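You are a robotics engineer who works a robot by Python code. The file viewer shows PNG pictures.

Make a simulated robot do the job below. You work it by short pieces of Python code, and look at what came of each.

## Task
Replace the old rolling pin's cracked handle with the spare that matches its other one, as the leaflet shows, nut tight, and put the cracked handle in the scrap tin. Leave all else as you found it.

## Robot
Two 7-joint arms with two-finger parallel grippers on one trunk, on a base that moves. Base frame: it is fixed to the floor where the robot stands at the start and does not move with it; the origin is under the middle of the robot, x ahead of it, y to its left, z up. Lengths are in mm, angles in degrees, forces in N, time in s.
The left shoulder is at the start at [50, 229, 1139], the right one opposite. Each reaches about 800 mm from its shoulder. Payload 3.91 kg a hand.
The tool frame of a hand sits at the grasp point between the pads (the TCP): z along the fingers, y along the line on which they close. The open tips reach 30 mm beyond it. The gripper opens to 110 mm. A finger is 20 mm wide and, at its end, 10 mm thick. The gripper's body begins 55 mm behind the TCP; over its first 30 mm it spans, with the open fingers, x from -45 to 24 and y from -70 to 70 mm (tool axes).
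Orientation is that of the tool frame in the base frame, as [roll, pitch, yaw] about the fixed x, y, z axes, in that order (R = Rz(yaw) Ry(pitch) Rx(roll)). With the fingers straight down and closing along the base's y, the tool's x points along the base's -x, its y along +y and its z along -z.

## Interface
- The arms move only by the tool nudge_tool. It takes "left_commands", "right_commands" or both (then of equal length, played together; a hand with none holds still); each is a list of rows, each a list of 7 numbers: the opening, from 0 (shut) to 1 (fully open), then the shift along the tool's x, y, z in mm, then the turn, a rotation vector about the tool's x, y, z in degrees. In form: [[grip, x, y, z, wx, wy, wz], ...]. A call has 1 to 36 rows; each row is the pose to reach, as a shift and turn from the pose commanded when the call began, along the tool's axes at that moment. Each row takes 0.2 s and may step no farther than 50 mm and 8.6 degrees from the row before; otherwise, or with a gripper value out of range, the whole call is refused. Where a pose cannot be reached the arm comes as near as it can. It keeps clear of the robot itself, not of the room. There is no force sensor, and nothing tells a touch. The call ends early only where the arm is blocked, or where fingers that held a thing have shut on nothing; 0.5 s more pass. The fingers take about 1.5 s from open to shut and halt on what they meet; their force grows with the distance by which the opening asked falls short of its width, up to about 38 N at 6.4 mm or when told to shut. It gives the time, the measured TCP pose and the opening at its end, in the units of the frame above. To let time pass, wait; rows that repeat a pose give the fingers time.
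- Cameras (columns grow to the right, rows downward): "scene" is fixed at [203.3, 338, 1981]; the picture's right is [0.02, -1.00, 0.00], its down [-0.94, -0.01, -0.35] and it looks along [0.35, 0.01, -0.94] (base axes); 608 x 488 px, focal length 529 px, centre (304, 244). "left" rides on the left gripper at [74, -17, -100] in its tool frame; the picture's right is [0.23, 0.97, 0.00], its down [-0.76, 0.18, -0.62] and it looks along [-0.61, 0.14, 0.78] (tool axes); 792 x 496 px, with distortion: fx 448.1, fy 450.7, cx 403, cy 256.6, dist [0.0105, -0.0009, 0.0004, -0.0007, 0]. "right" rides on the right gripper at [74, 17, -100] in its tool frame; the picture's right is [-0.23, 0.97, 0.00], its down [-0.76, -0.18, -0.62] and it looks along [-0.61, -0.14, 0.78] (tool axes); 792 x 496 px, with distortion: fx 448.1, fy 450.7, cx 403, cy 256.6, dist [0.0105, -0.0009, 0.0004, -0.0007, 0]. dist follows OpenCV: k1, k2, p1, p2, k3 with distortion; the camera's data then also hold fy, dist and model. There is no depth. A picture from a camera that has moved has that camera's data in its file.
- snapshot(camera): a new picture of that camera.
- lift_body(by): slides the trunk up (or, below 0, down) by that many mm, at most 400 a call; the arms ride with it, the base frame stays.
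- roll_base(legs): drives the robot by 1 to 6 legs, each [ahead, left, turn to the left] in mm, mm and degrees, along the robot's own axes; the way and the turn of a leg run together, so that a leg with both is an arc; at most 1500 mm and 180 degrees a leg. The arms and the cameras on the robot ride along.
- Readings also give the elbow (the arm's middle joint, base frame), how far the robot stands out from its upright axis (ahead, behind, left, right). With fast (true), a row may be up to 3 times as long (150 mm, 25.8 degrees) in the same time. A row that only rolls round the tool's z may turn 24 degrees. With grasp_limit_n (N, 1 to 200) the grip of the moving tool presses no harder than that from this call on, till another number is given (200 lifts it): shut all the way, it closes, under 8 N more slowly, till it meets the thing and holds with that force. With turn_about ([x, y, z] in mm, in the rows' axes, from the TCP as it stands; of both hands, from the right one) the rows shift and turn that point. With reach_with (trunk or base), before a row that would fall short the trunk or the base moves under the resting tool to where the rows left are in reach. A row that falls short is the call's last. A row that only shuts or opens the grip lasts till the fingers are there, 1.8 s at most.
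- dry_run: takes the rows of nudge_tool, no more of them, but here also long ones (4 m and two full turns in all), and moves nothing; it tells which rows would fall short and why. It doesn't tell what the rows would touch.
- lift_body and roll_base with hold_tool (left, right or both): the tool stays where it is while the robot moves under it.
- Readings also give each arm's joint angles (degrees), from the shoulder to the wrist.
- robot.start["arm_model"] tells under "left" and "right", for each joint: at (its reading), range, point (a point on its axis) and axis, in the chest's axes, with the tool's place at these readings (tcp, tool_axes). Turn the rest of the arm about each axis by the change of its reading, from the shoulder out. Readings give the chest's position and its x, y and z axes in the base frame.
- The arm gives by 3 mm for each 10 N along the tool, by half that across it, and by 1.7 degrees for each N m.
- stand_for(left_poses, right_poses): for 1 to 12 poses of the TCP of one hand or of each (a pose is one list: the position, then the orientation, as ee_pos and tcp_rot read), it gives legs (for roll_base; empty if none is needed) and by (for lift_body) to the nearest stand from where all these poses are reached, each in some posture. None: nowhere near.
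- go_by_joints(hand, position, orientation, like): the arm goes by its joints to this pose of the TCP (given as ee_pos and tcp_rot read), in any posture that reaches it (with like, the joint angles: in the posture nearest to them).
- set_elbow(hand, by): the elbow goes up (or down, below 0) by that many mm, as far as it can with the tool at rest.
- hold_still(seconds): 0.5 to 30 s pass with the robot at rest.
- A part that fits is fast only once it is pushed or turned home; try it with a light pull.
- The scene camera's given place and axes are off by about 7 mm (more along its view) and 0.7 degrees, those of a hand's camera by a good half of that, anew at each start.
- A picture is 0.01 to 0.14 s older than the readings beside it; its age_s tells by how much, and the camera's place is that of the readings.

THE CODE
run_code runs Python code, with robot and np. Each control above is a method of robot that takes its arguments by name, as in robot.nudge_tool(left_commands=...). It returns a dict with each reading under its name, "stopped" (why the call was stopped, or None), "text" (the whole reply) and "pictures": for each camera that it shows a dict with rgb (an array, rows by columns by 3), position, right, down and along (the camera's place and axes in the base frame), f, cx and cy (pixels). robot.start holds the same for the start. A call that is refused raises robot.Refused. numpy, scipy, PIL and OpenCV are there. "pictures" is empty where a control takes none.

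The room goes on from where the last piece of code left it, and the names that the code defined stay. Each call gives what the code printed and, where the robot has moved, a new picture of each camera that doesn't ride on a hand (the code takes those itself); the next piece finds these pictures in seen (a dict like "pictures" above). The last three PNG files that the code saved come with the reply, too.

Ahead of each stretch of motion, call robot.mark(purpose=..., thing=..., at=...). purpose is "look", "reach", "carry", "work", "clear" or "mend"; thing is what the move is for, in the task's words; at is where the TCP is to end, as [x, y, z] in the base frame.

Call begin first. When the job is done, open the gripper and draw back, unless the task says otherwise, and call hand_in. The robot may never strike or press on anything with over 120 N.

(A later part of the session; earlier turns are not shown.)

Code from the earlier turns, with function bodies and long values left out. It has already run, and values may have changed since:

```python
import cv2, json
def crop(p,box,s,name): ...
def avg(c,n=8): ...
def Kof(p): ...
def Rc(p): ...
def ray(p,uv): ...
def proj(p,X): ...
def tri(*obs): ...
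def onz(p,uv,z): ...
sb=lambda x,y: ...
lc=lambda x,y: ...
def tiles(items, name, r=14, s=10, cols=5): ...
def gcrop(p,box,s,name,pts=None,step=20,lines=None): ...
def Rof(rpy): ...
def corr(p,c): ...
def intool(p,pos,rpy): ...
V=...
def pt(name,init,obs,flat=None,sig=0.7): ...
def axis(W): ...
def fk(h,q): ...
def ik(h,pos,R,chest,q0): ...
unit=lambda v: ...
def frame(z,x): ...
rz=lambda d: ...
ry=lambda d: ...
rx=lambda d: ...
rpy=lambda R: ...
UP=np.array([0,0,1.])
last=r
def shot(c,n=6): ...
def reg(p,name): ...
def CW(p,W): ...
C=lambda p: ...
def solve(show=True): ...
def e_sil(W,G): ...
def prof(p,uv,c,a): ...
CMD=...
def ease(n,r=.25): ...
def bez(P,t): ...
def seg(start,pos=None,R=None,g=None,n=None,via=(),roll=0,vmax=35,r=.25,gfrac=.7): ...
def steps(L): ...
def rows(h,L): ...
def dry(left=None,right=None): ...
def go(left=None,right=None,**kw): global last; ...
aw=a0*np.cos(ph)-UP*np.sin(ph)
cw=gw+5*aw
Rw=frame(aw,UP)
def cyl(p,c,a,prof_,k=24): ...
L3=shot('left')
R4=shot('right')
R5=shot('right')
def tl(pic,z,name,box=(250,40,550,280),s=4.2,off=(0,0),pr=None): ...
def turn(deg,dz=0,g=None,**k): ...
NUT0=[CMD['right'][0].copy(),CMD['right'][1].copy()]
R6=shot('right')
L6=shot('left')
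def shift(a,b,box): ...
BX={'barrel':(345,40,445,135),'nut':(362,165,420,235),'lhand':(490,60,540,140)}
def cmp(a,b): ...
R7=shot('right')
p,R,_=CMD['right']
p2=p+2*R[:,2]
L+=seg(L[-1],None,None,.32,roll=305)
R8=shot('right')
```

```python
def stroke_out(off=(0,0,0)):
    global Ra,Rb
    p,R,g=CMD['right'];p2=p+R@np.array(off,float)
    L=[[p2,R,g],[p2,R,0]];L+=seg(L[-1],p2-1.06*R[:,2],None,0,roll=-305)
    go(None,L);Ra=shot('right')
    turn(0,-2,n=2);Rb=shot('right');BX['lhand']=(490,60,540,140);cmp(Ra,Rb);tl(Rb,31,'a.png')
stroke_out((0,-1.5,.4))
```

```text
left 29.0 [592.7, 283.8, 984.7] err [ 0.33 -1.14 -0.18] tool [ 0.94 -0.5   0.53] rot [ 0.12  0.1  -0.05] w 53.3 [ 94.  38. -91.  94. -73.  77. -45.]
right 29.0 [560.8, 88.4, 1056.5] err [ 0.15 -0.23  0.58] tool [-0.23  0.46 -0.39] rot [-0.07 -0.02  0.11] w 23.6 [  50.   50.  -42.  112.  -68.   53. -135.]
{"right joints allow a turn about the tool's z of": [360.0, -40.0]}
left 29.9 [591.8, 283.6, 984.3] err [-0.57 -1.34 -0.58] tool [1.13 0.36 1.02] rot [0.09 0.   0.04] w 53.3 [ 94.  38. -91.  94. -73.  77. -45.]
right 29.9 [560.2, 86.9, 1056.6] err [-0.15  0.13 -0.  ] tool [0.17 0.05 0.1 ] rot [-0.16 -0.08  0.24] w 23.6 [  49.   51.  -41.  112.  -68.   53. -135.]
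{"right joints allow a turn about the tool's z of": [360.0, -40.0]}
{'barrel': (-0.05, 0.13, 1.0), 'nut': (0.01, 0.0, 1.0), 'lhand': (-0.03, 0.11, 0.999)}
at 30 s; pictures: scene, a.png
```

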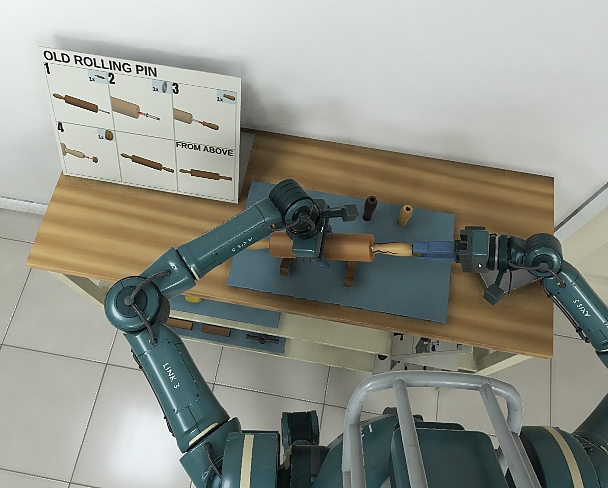

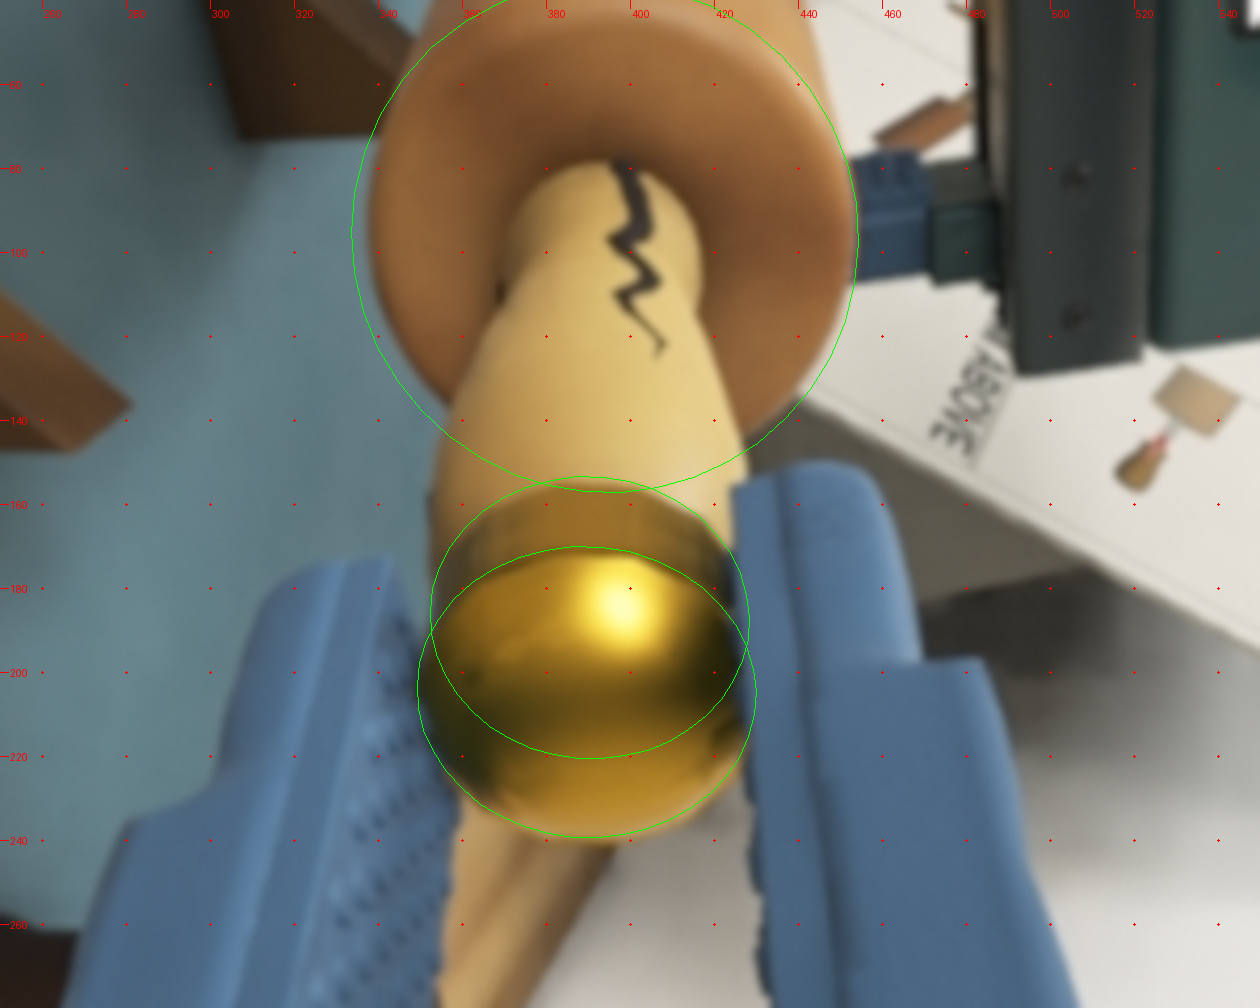

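```python
B2={'barL':(330,75,348,115),'barR':(444,60,460,120),'crack tip':(392,106,414,130),'crack root':(388,74,412,98),'handleL':(346,140,362,165),'chock':(295,45,335,85),'chock2':(255,115,290,155),'leaflet':(505,120,548,165),'lhand':(490,60,540,135),'lwrist':(570,30,680,140)}
for k,v in B2.items():print(k,shift(R6,R7,v),shift(Ra,Rb,v))
gcrop(Rb,(0,0,792,496),1.5,'a.png',step=50)
```

```text
barL (0.04, 0.48, 0.997) (-0.02, 0.16, 0.998)
barR (0.07, 0.08, 1.0) (-0.06, 0.21, 0.999)
crack tip (0.01, 0.02, 1.0) (-0.03, 0.06, 0.999)
crack root (0.02, 0.05, 1.0) (-0.04, 0.16, 0.999)
handleL (-0.04, -0.06, 0.997) (0.02, -0.08, 0.998)
chock (0.41, 0.22, 0.999) (0.38, 0.14, 1.0)
chock2 (0.59, 0.16, 0.999) (1.16, 0.15, 0.999)
leaflet (0.34, -0.04, 1.0) (-0.1, -0.08, 0.994)
lhand (0.06, 0.01, 1.0) (-0.08, 0.11, 0.999)
lwrist (0.06, -0.01, 1.0) (-0.08, 0.06, 0.999)
at 30 s; pictures: a.png
```

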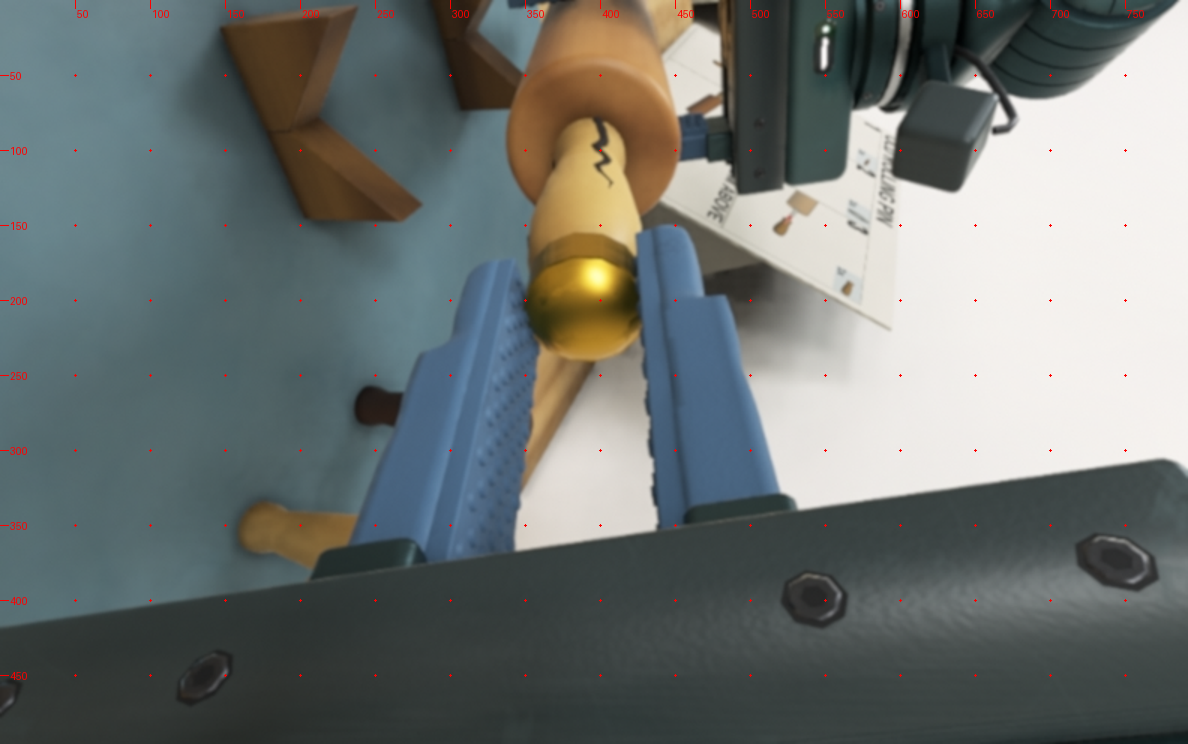

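```python
def rewind(deg=305,dz=2):
    p,R,_=CMD['right'];p2=p+dz*R[:,2]
    L=([[p2,R,0]] if dz else [])+[[p2,R,.31]];L+=seg(L[-1],None,None,.31,roll=deg)
    go(None,L);return shot('right')
R9=rewind();BX['lhand']=(470,70,540,125);cmp(R8,R9);cmp(R5,R9);tl(R9,31,'b.png')
du,dv,_=shift(R5,R9,BX['nut'])
if abs(du)<8 and abs(dv)<6: stroke_out((0,du/3.3*.7,0))
```

```text
left 34.0 [591.3, 284.6, 984.9] err [-1.07 -0.34  0.02] tool [0.48 1.01 0.15] rot [0.09 0.   0.04] w 53.3 [ 94.  38. -91.  94. -73.  77. -45.]
right 34.0 [560.9, 88.1, 1055.3] err [ 0.25 -0.53 -0.62] tool [ 0.48 -0.66 -0.24] rot [0.1  0.07 0.28] w 34.6 [ 92.  60. -96. 112. -32.  33. 145.]
{"right joints allow a turn about the tool's z of": [80.0, -340.0]}
{'barrel': (5.03, -1.46, 0.998), 'nut': (5.86, -0.07, 0.979), 'lhand': (4.78, -1.37, 0.997)}
{'barrel': (0.76, -2.69, 0.988), 'nut': (-0.9, -1.82, 0.952), 'lhand': (1.71, -2.29, 0.997)}
left 38.3 [591.2, 284.3, 984.7] err [-1.17 -0.64 -0.18] tool [0.7  1.06 0.44] rot [0.19 0.   0.04] w 53.3 [ 94.  38. -91.  94. -73.  77. -45.]
right 38.3 [560.5, 85.8, 1055.9] err [-0.15 -1.78 -0.29] tool [-0.05 -0.89 -1.58] rot [-0.27 -0.03 -0.2 ] w 23.7 [  49.   51.  -42.  112.  -67.   53. -136.]
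{"right joints allow a turn about the tool's z of": [360.0, -40.0]}
left 39.1 [591.4, 282.7, 983.4] err [-0.97 -2.24 -1.48] tool [1.71 0.61 2.2 ] rot [ 0.12 -0.1  -0.05] w 53.3 [ 94.  38. -91.  94. -73.  77. -45.]
right 39.1 [560.4, 86.1, 1056.7] err [ 0.04  0.37 -0.17] tool [ 0.02 -0.03  0.41] rot [-0.27  0.01 -0.11] w 23.7 [  49.   51.  -42.  112.  -67.   53. -136.]
{"right joints allow a turn about the tool's z of": [360.0, -40.0]}
{'barrel': (0.04, -0.09, 1.0), 'nut': (-0.01, -0.03, 1.0), 'lhand': (0.11, -0.14, 1.0)}
at 39 s; pictures: scene, b.png, a.png
```

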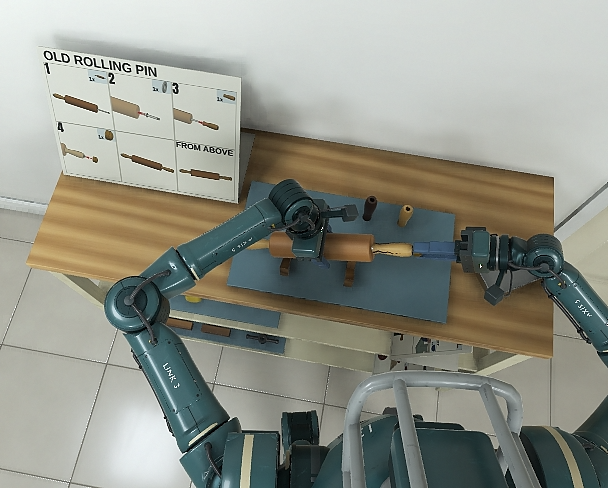

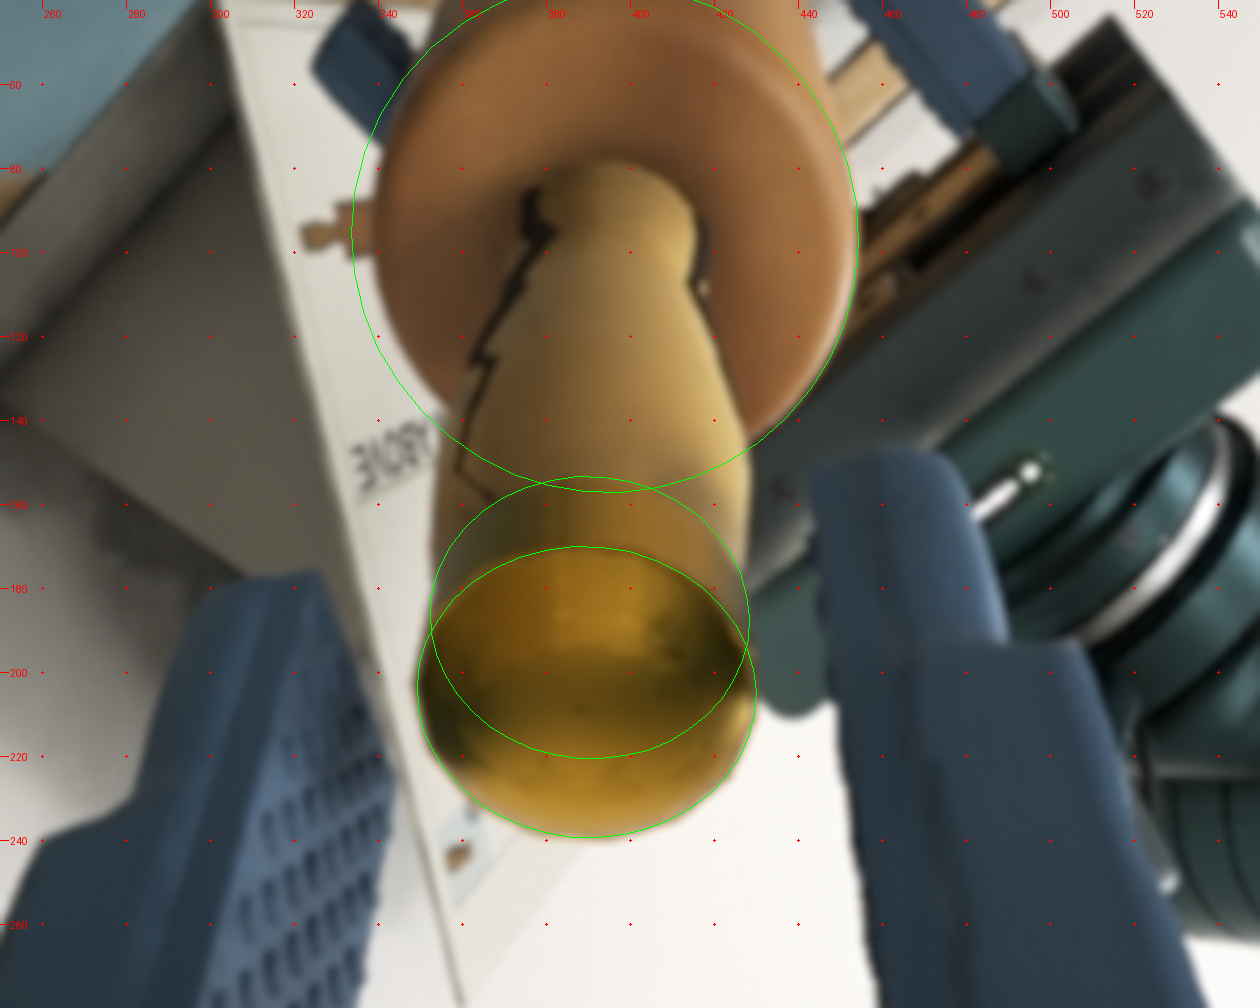

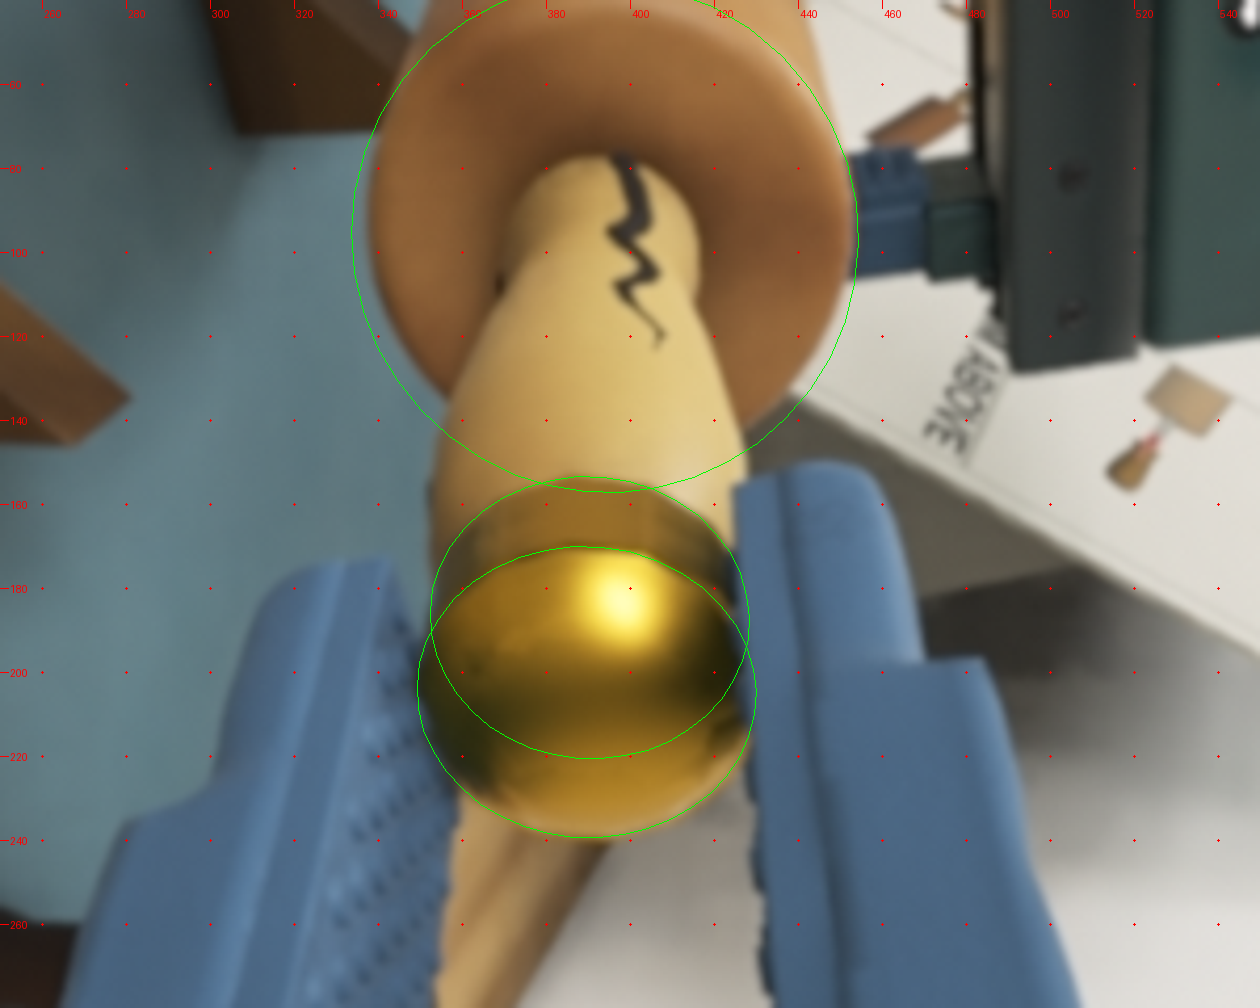

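```python
def cycle_out():
    global Rprev,Rn
    Rn=rewind(dz=2.3);BX['lhand']=(470,70,540,125);cmp(Rprev,Rn);cmp(R9,Rn);Rprev=Rn
    du,dv,_=shift(R9,Rn,BX['nut'])
    if abs(du)<8 and abs(dv)<6: stroke_out((0,du/3.3*.7,0))
    else: tl(Rn,31,'a.png')
Rprev=R9;cycle_out()
```

```text
left 43.3 [592.7, 284.1, 984.4] err [ 0.33 -0.84 -0.48] tool [ 0.56 -0.46  0.71] rot [ 0.09 -0.1   0.04] w 53.3 [ 94.  38. -91.  94. -73.  77. -45.]
right 43.3 [560.3, 86.5, 1055.3] err [-0.4  -1.36 -0.79] tool [ 1.15 -0.46 -1.05] rot [0.08 0.08 0.4 ] w 33.6 [ 91.  61. -95. 112. -32.  33. 146.]
{"right joints allow a turn about the tool's z of": [80.0, -340.0]}
{'barrel': (0.3, -0.66, 0.995), 'nut': (1.15, -0.23, 0.994), 'lhand': (-0.72, 0.1, 0.997)}
{'barrel': (0.3, -0.66, 0.995), 'nut': (1.15, -0.23, 0.994), 'lhand': (-0.72, 0.1, 0.997)}
left 47.3 [592.8, 284.1, 984.4] err [ 0.43 -0.84 -0.48] tool [ 0.55 -0.55  0.71] rot [ 0.12  0.1  -0.05] w 53.3 [ 94.  38. -91.  94. -73.  76. -45.]
right 47.3 [559.0, 86.4, 1056.4] err [-1.34 -0.55 -0.17] tool [ 1.26 -0.31 -0.66] rot [-0.34 -0.34  0.12] w 23.4 [  48.   51.  -40.  112.  -68.   54. -135.]
{"right joints allow a turn about the tool's z of": [360.0, -40.0]}
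left 48.0 [594.1, 283.3, 985.5] err [ 1.73 -1.64  0.62] tool [ 1.48 -1.96 -0.13] rot [ 0.05  0.1  -0.15] w 53.3 [ 94.  38. -91.  94. -73.  77. -45.]
right 48.0 [559.6, 84.7, 1057.2] err [-0.44 -0.4  -0.05] tool [ 0.39 -0.17 -0.42] rot [-0.45 -0.24  0.08] w 23.4 [  48.   51.  -40.  112.  -68.   54. -136.]
{"right joints allow a turn about the tool's z of": [360.0, -40.0]}
{'barrel': (0.13, -0.02, 1.0), 'nut': (0.02, -0.02, 1.0), 'lhand': (-0.15, 0.33, 1.0)}
at 48 s; pictures: scene, a.png
```

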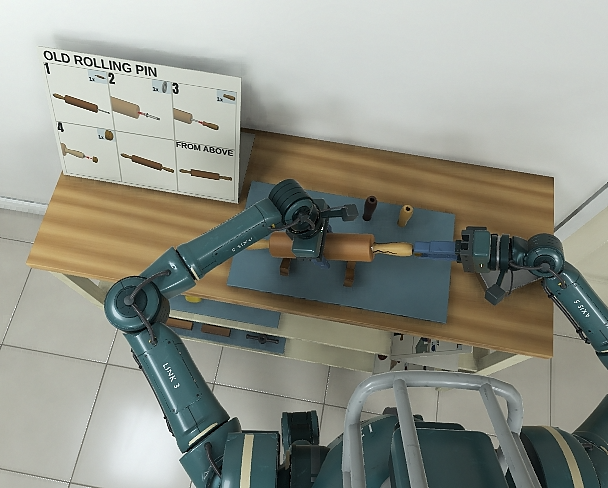

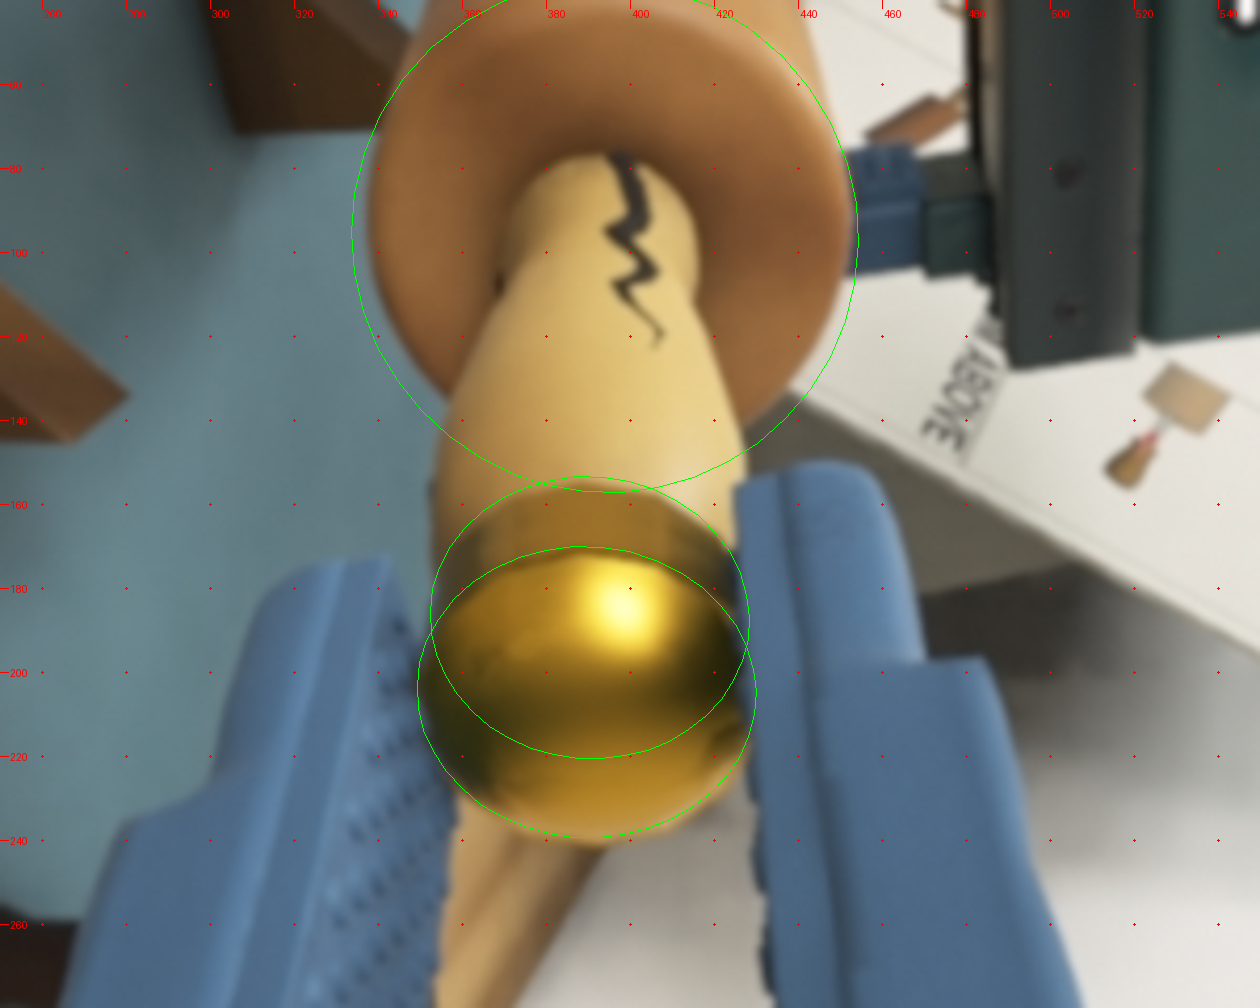

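```python
La=shot('left')
turn(-30,-2.5,n=3)
Rc_=shot('right');tl(Rc_,31,'a.png');Lb=shot('left')
print(shift(La,Lb,(590,120,700,215)),shift(L3,La,(590,120,700,215)),shift(La,Lb,(335,5,362,70)),shift(L3,La,(335,5,362,70)))
```

```text
left 49.0 [591.2, 282.5, 984.6] err [-1.17 -2.44 -0.28] tool [2.34 0.77 1.15] rot [ 0.12  0.1  -0.05] w 53.3 [ 94.  38. -91.  94. -73.  76. -45.]
right 49.0 [560.1, 83.2, 1056.9] err [ 0.43  0.42 -1.2 ] tool [ 0.26 -1.    0.87] rot [-0.1   0.    0.23] w 23.4 [  46.   49.  -36.  112.  -70.   57. -164.]
{"right joints allow a turn about the tool's z of": [360.0, -10.0]}
(0.09, 0.98, 0.998) (-1.89, 1.3, 0.999) (-0.47, 3.3, 0.991) (-0.61, 3.62, 0.98)
at 49 s; pictures: scene, a.png
```

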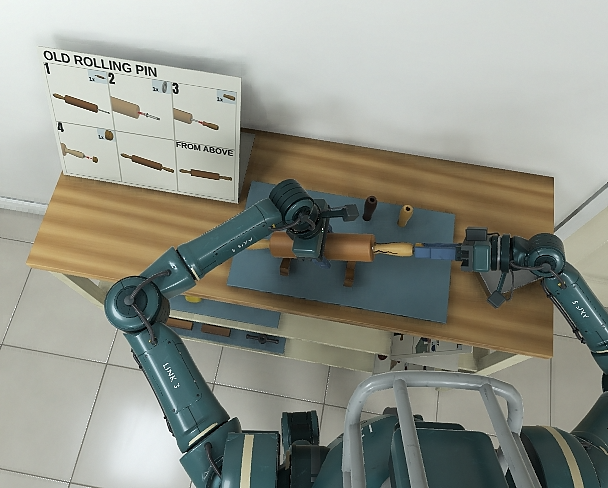

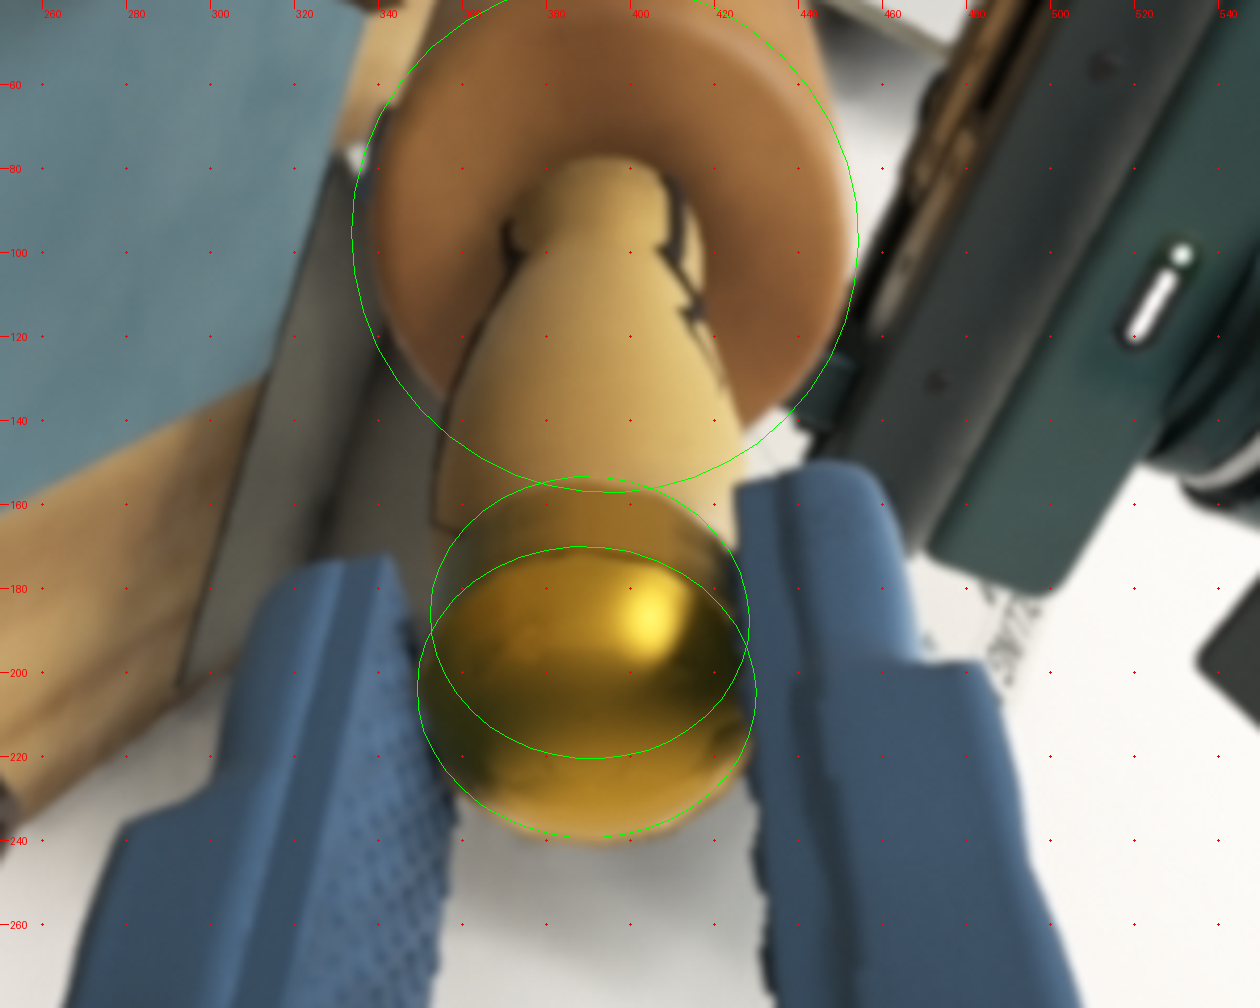

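```python
TOT=4*305+30
def stroke_out(off=(0,0,0),deg=330):
    global Ra,Rb,TOT
    p,R,g=CMD['right'];p2=p+R@np.array(off,float)
    L=[[p2,R,g],[p2,R,0]];L+=seg(L[-1],p2-1.25*deg/360*R[:,2],None,0,roll=-deg)
    go(None,L);Ra=shot('right');La=shot('left');TOT+=deg
    turn(0,-2,n=2);Rb=shot('right');Lb=shot('left');BX['lhand']=(490,60,540,140);cmp(Ra,Rb);tl(Rb,31,'a.png')
    print('left follows',shift(La,Lb,(335,5,362,70)),'TOT',TOT)
def cycle_out(back=330,dz=2):
    global Rprev,Rn
    Rn=rewind(back,dz=dz);BX['lhand']=(470,70,540,125);cmp(Rprev,Rn);cmp(R9,Rn);Rprev=Rn
    du,dv,_=shift(R9,Rn,BX['nut'])
    if abs(du)<8 and abs(dv)<6: stroke_out((0,du/3.3*.7,0))
    else: tl(Rn,31,'a.png')
cycle_out(335,4.4)
```

```text
left 53.6 [592.7, 284.4, 985.6] err [ 0.33 -0.54  0.72] tool [ 0.7  -0.41 -0.52] rot [ 0.05 -0.1   0.13] w 53.3 [ 94.  38. -91.  94. -73.  77. -45.]
right 53.6 [560.6, 86.2, 1057.6] err [ 0.28 -0.66  1.  ] tool [-0.82  0.04 -0.91] rot [0.12 0.12 0.25] w 33.8 [ 90.  61. -94. 112. -34.  34. 147.]
{"right joints allow a turn about the tool's z of": [80.0, -340.0]}
{'barrel': (-0.57, -1.28, 0.997), 'nut': (-1.34, 0.2, 0.997), 'lhand': (-0.15, -1.02, 0.996)}
{'barrel': (-0.28, -1.93, 0.996), 'nut': (-0.25, -0.07, 0.996), 'lhand': (-0.85, -0.92, 0.997)}
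left 58.2 [592.8, 284.5, 985.7] err [ 0.43 -0.44  0.82] tool [ 0.62 -0.49 -0.65] rot [ 0.15 -0.   -0.15] w 53.3 [ 94.  38. -91.  94. -73.  77. -45.]
right 58.2 [559.4, 83.8, 1056.7] err [-0.8  -1.98 -0.27] tool [ 0.89 -0.6  -1.87] rot [ 0.16 -0.04  0.15] w 23.6 [  47.   49.  -37.  112.  -70.   56. -159.]
{"right joints allow a turn about the tool's z of": [360.0, -10.0]}
left 58.8 [592.8, 284.3, 985.7] err [ 0.43 -0.64  0.82] tool [ 0.81 -0.52 -0.58] rot [ 0.12  0.1  -0.05] w 53.3 [ 94.  38. -91.  94. -73.  77. -45.]
right 58.8 [559.7, 82.6, 1056.7] err [-0.2  -1.33 -0.95] tool [ 0.67 -1.18 -0.93] rot [0.01 0.08 0.21] w 23.6 [  47.   49.  -37.  112.  -70.   56. -159.]
{"right joints allow a turn about the tool's z of": [360.0, -10.0]}
{'barrel': (-0.68, -0.56, 0.996), 'nut': (-0.02, -0.01, 1.0), 'lhand': (-1.49, -0.37, 0.996)}
left follows (-0.16, 0.82, 0.994) TOT 1580
at 59 s; pictures: scene, a.png
```

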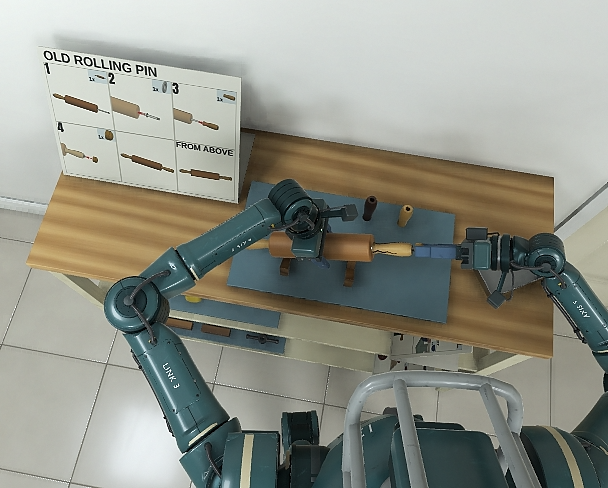

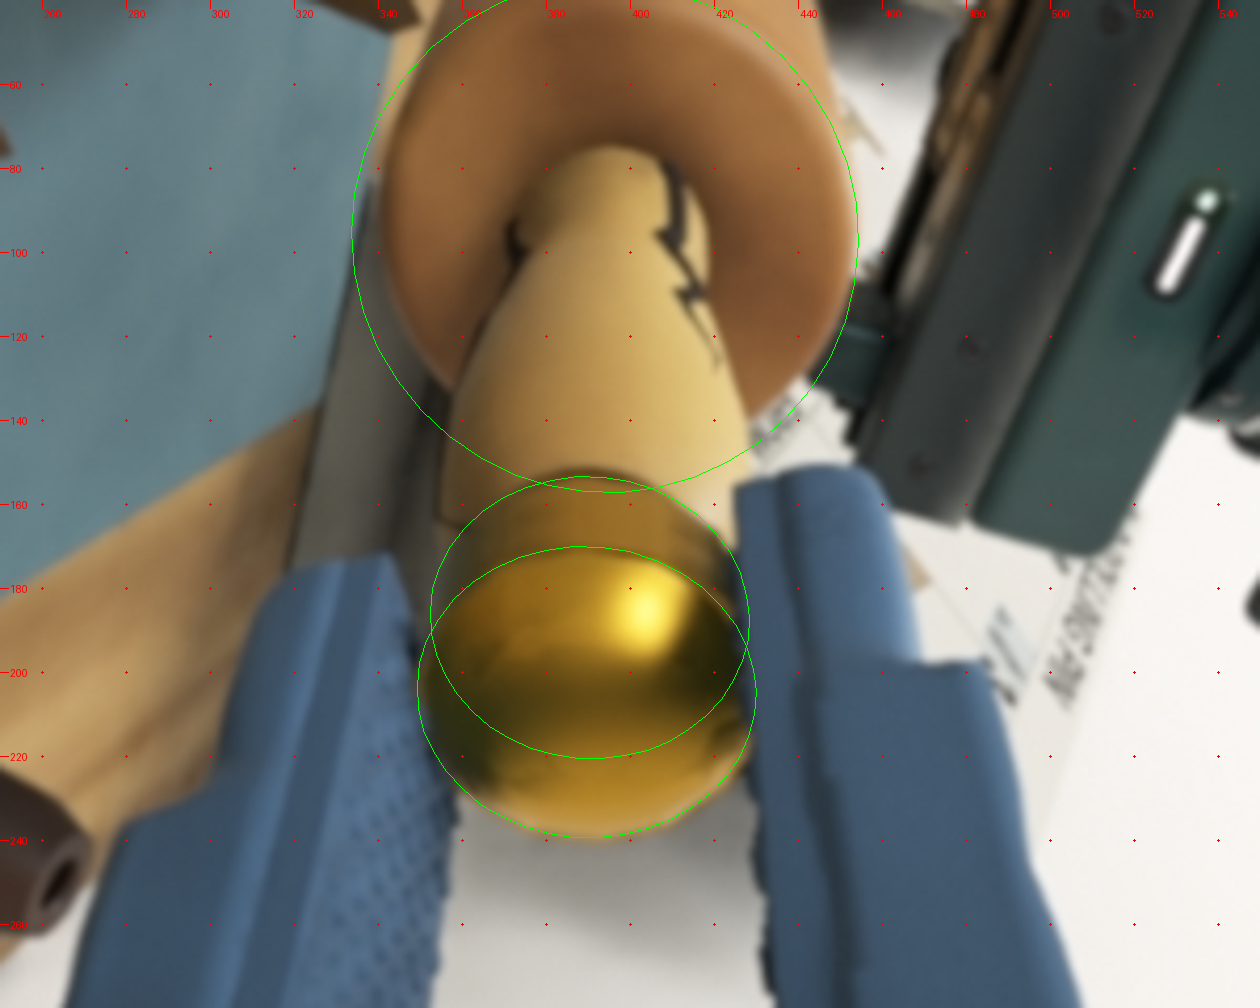

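```python
NUTFREE=[CMD['right'][0].copy(),CMD['right'][1].copy()];RF=Ra
turn(0,-4,n=2);Rd=shot('right');s=shift(Rb,Rd,BX['barrel']);print(s)
tl(Rd,31,'a.png')
print((NUTFREE[0]-NUT0[0])@Rw,(NUT0[0]-cw)@Rw)
```

```text
left 59.7 [592.8, 284.5, 985.7] err [ 0.43 -0.44  0.82] tool [ 0.62 -0.49 -0.65] rot [0.09 0.1  0.04] w 53.3 [ 94.  38. -91.  94. -73.  77. -45.]
right 59.7 [560.2, 79.6, 1059.2] err [ 0.89 -0.61  0.18] tool [-0.85 -0.48 -0.5 ] rot [ 0.06 -0.01  0.25] w 23.6 [  46.   50.  -37.  112.  -69.   57. -159.]
{"right joints allow a turn about the tool's z of": [360.0, -10.0]}
(-0.24, -4.24, 0.987)
[-0.75  1.3  -7.23] [  -0.51   -0.52 -214.  ]
at 60 s; pictures: scene, a.png
```

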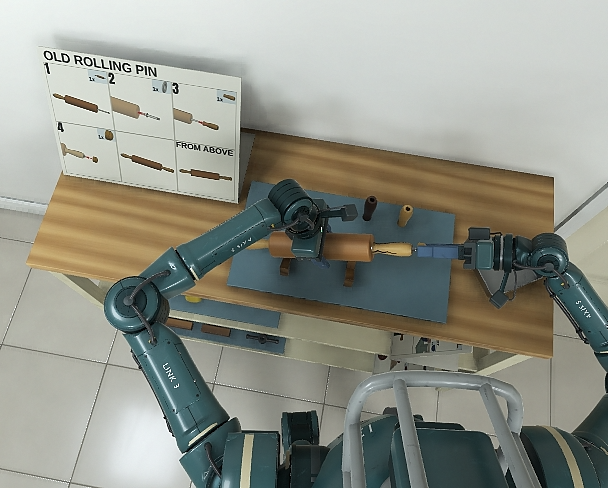

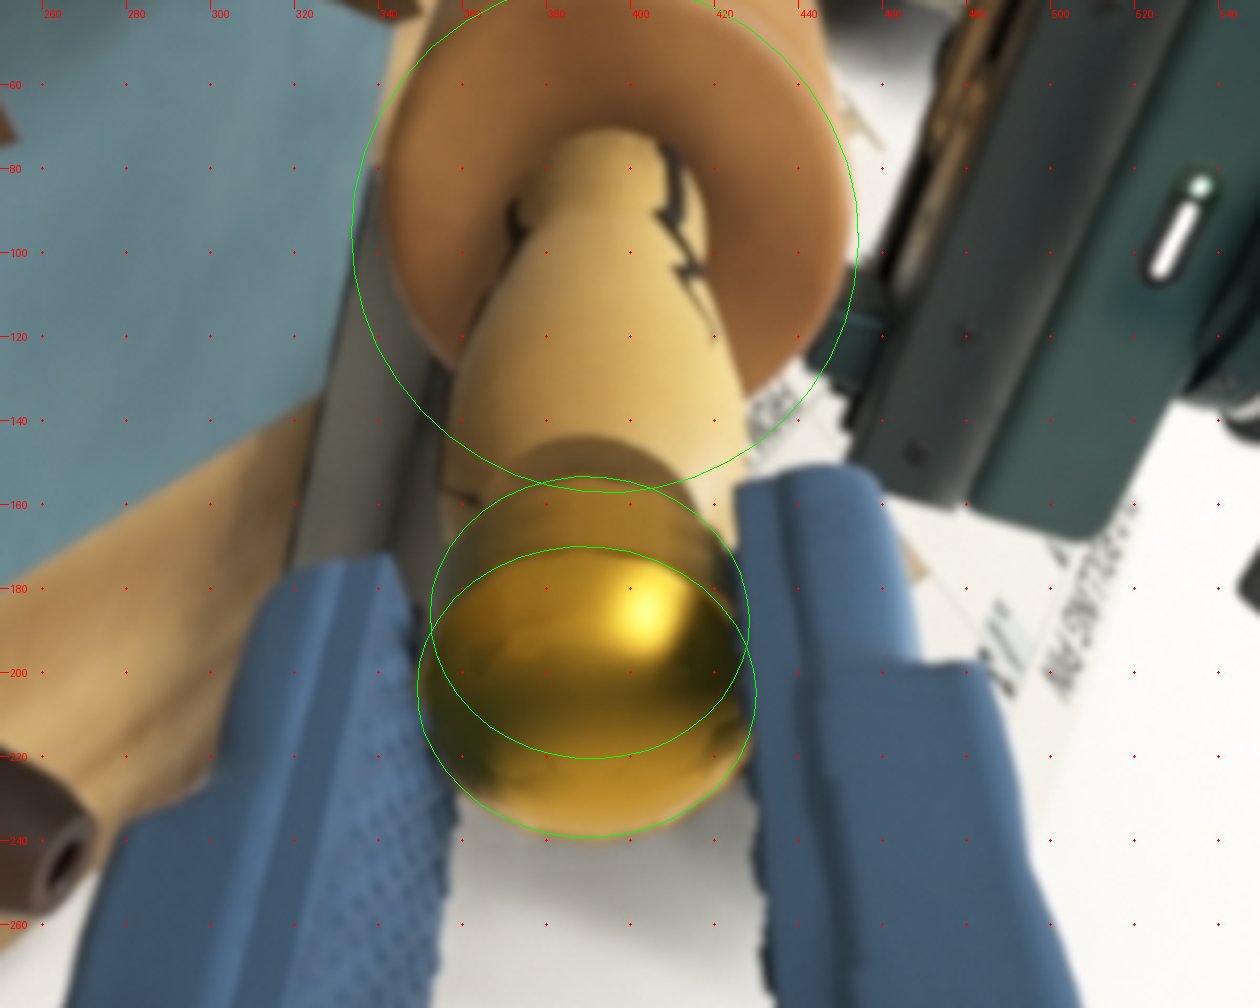

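```python
def path(h,pos,R,g=None,via=(),n=16,hold0=0,hold1=0,roll=0,start=None,gfrac=.7,r=.2):
    s=start or CMD[h];L=seg(s,pos,None,g,n=n,via=via,gfrac=gfrac);Q=seg(s,pos,R@rz(-roll),n=n-hold0-hold1,roll=roll,r=r)
    for i in range(n):L[i][1]=s[1] if i<hold0 else Q[min(i-hold0,len(Q)-1)][1]
    print('steps',steps([s]+L));return L
def handpts(w):
    P=[[x,s*(w/2+t),z] for x in(-10,10) for s in(-1,1) for t in(0,12) for z in(30,10,-10,-30,-50)]
    P+=[[x,y,z] for x in(-45,-10,24) for y in(-55,-25,0,25,55) for z in(-55,-85,-110)]
    P+=[[74+x,17+y,-108+z] for x in(-22,24) for y in(-22,22) for z in(-22,22)]
    P+=[[52*np.cos(t),52*np.sin(t),z] for t in np.arange(0,6.28,.5) for z in(-130,-160,-190,-220)]
    return np.array(P,float)
def segd(X,a,b):
    d=b-a;t=np.clip((X-a)@d/(d@d),0,1);return np.linalg.norm(X-a-np.outer(t,d),axis=1).min()
def check(L):
    q=np.array(last['right_joint angles']);ch=np.array(last['chest position'])
    for p,R,g in L:
        X=p+handpts(max(24,110*g))@R.T;q,e=ik('right',p,R,ch,q)
        print(p.round(),'pin %.0f spare %.0f dark %.0f low %.0f'%(segd(X,cw-100*aw,cw-180*aw)-14,segd(X,V['spt']-14*UP,V['spt']-76*UP)-14,segd(X,V['dkt']-14*UP,V['dkt']-90*UP)-14,X[:,2].min()),q.round(),e)
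NP=np.array([502.,40,898.2]);RN=frame(-UP,[-1,.25,0])
p=CMD['right'][0]
L=path('right',NP,RN,via=[p-55*aw,[500,15,1010],NP+50*UP],n=17,hold0=2,hold1=3);check(L);dry(None,L)
```

```text
steps (np.float64(16.59653001794854), np.float64(7.523706798741187))
[ 559.   76. 1060.] pin 10 spare 141 dark 163 low 1023 [  46.   50.  -36.  112.  -68.   57. -160.] 0.0
[ 557.   70. 1062.] pin 15 spare 144 dark 169 low 1024 [  46.   51.  -36.  112.  -67.   57. -161.] 0.0
[ 553.   61. 1062.] pin 21 spare 147 dark 176 low 1026 [  46.   53.  -35.  113.  -68.   58. -158.] 0.0
[ 547.   51. 1058.] pin 28 spare 151 dark 185 low 1021 [  47.   55.  -35.  115.  -72.   62. -151.] 0.0
[ 541.   43. 1051.] pin 32 spare 154 dark 194 low 1013 [  48.   55.  -35.  118.  -77.   66. -143.] 0.0
[ 533.   37. 1041.] pin 38 spare 159 dark 202 low 1002 [  50.   55.  -35.  120.  -82.   72. -136.] 0.0
[ 526.   33. 1029.] pin 48 spare 163 dark 204 low 989 [  51.   54.  -36.  121.  -87.   78. -129.] 0.0
[ 520.   31. 1015.] pin 61 spare 168 dark 204 low 975 [  53.   52.  -38.  123.  -91.   84. -122.] 0.0
[ 514.   30. 1000.] pin 67 spare 167 dark 204 low 961 [  54.   50.  -40.  123.  -96.   90. -116.] 0.0
[510.  31. 984.] pin 53 spare 166 dark 206 low 947 [  55.   46.  -43.  123.  -99.   97. -111.] 0.0
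[506.  32. 968.] pin 45 spare 166 dark 202 low 932 [  55.   43.  -46.  122. -103.  103. -106.] 0.0
[504.  34. 952.] pin 41 spare 154 dark 187 low 919 [  56.   39.  -50.  120. -106.  109. -101.] 0.0
[503.  37. 936.] pin 34 spare 141 dark 175 low 905 [  56.   36.  -52.  118. -109.  113.  -98.] 0.0
[502.  39. 921.] pin 30 spare 133 dark 169 low 891 [  55.   34.  -54.  117. -111.  114.  -97.] 0.0
[502.  40. 909.] pin 34 spare 129 dark 167 low 879 [  54.   35.  -55.  116. -113.  112.  -98.] 0.0
[502.  40. 902.] pin 38 spare 128 dark 166 low 872 [  53.   35.  -56.  116. -113.  112.  -98.] 0.0
[502.  40. 898.] pin 40 spare 127 dark 166 low 868 [  53.   35.  -56.  116. -114.  111.  -99.] 0.0
every row is in reach
at 60 s; pictures: scene
```

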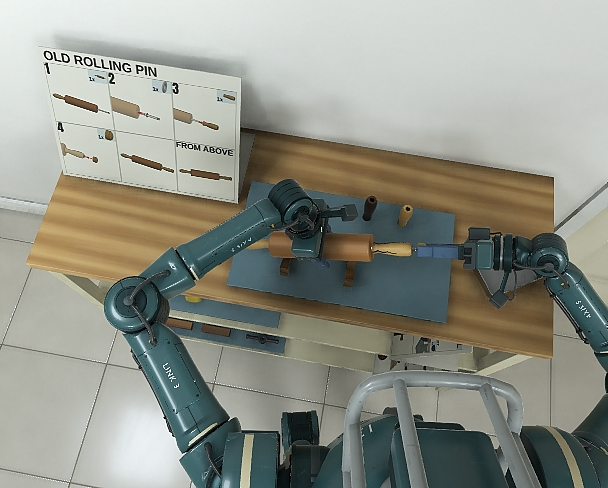

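```python
robot.mark(purpose="carry",thing="nut",at=NP.round().tolist())
go(None,L);R10=shot('right');gcrop(R10,(0,0,792,496),1.6,'a.png',step=50,pts=proj(C(R10),[np.r_[V['matNR'],V['zm']]]));print(shift(Rd,R10,BX['nut']))
```

```text
left 63.4 [591.1, 284.7, 985.0] err [-1.27 -0.24  0.12] tool [0.45 1.22 0.03] rot [0.19 0.1  0.04] w 53.3 [ 94.  38. -91.  94. -73.  77. -45.]
right 63.4 [501.8, 38.2, 899.4] err [-0.2 -1.8  1.2] tool [-0.24 -1.79 -1.2 ] rot [-0.   -0.1  -0.14] w 23.6 [  69.   41.  -75.  116. -104.   98.  -94.]
{"right joints allow a turn about the tool's z of": [270.0, -80.0]}
(-4.64, 3.42, 0.643)
at 63 s; pictures: scene, a.png
```

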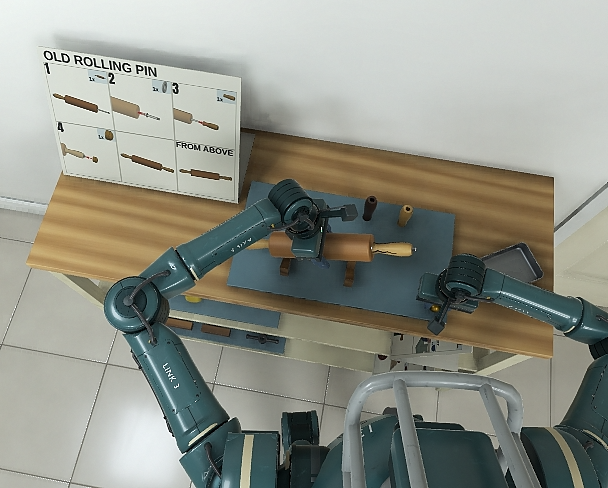

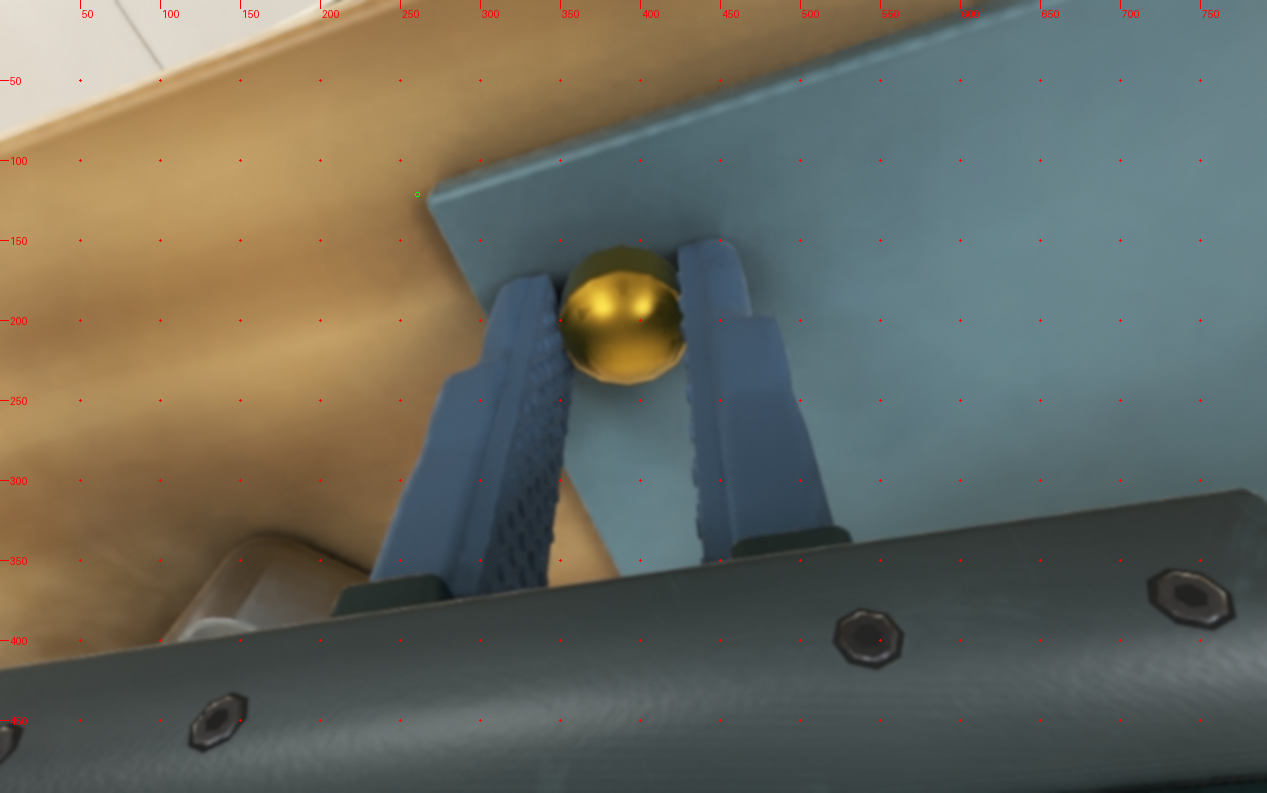

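```python
robot.mark(purpose="clear",thing="nut",at=NP.round().tolist())
go(None,[[NP,RN,.36]]);R11=shot('right');print(shift(R10,R11,(365,148,415,245)))
tl(R11,31,'a.png',pr=[(0,12),(-10.5,12)],s=3)
cw2=cw+Rw@[-1.2,.6,0]
RH=Rw@ry(-40);HP=cw2-162*aw-22*RH[:,2];print(RH[:,2],HP)
L=path('right',HP,RH,.5,via=[NP+[0,-10,150],[520,-10,1150],HP-120*RH[:,2]],n=22,hold0=2,hold1=3);check(L);dry(None,L)
```

```text
left 63.9 [591.5, 284.1, 985.4] err [-0.87 -0.84  0.52] tool [ 1.08  0.73 -0.16] rot [0.09 0.1  0.04] w 53.3 [ 94.  38. -91.  94. -73.  77. -45.]
right 63.9 [501.6, 39.3, 899.4] err [-0.4 -0.7  1.2] tool [ 0.22 -0.78 -1.2 ] rot [-0.   -0.1  -0.14] w 39.8 [  68.   41.  -75.  116. -104.   98.  -94.]
{"right joints allow a turn about the tool's z of": [270.0, -80.0]}
(1.21, 1.5, 0.893)
[ 0.08  0.49 -0.87] [ 566.76  128.07 1056.5 ]
steps (np.float64(27.507084507930706), np.float64(6.131712371419583))
[502.  39. 906.] pin 36 spare 129 dark 167 low 876 [  69.   41.  -74.  116. -103.   98.  -94.] 0.0
[502.  38. 920.] pin 31 spare 132 dark 169 low 890 [  70.   41.  -73.  116. -102.  100.  -93.] 0.0
[503.  36. 939.] pin 33 spare 138 dark 174 low 909 [ 72.  41. -71. 116. -99. 101. -92.] 0.0
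[503.  34. 963.] pin 40 spare 147 dark 182 low 932 [ 74.  42. -69. 116. -95. 103. -89.] 0.0
[505.  31. 990.] pin 42 spare 162 dark 196 low 958 [ 77.  42. -67. 115. -90. 104. -84.] 0.0
[ 507.   28. 1016.] pin 53 spare 166 dark 207 low 983 [ 79.  43. -65. 114. -85. 105. -80.] 0.0
[ 510.   26. 1039.] pin 62 spare 171 dark 210 low 1006 [ 81.  43. -63. 112. -82. 106. -75.] 0.0
[ 514.   25. 1060.] pin 57 spare 178 dark 215 low 1026 [ 83.  43. -61. 110. -79. 107. -70.] 0.0
[ 518.   26. 1078.] pin 53 spare 184 dark 219 low 1043 [ 85.  43. -60. 108. -76. 107. -65.] 0.0
[ 522.   28. 1093.] pin 53 spare 189 dark 222 low 1058 [ 86.  42. -59. 106. -75. 107. -60.] 0.0
[ 527.   31. 1106.] pin 55 spare 192 dark 223 low 1070 [ 87.  42. -58. 104. -74. 106. -54.] 0.0
[ 532.   37. 1115.] pin 57 spare 194 dark 223 low 1079 [ 88.  41. -57. 103. -73. 105. -49.] 0.0
[ 537.   44. 1120.] pin 58 spare 193 dark 220 low 1085 [ 88.  41. -57. 102. -73. 103. -43.] 0.0
[ 542.   53. 1122.] pin 57 spare 190 dark 214 low 1088 [ 88.  40. -57. 101. -73. 101. -38.] 0.0
[ 547.   63. 1121.] pin 51 spare 184 dark 205 low 1087 [ 87.  40. -57. 101. -74.  98. -32.] 0.0
[ 552.   75. 1116.] pin 44 spare 175 dark 194 low 1083 [ 87.  39. -58. 102. -76.  95. -26.] 0.0
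[ 557.   87. 1107.] pin 35 spare 164 dark 181 low 1075 [ 85.  38. -59. 103. -78.  92. -20.] 0.0
[ 561.  100. 1095.] pin 23 spare 151 dark 165 low 1064 [ 84.  37. -60. 103. -80.  89. -16.] 0.0
[ 563.  111. 1082.] pin 15 spare 140 dark 151 low 1051 [ 83.  36. -61. 103. -82.  87. -14.] 0.0
[ 565.  119. 1071.] pin 13 spare 130 dark 139 low 1040 [ 82.  35. -62. 103. -84.  85. -14.] 0.0
[ 566.  125. 1062.] pin 13 spare 124 dark 130 low 1031 [ 81.  35. -63. 103. -85.  84. -14.] 0.0
[ 567.  128. 1056.] pin 13 spare 120 dark 126 low 1026 [ 81.  35. -63. 103. -86.  84. -13.] 0.0
every row is in reach
at 64 s; pictures: scene, a.png
```

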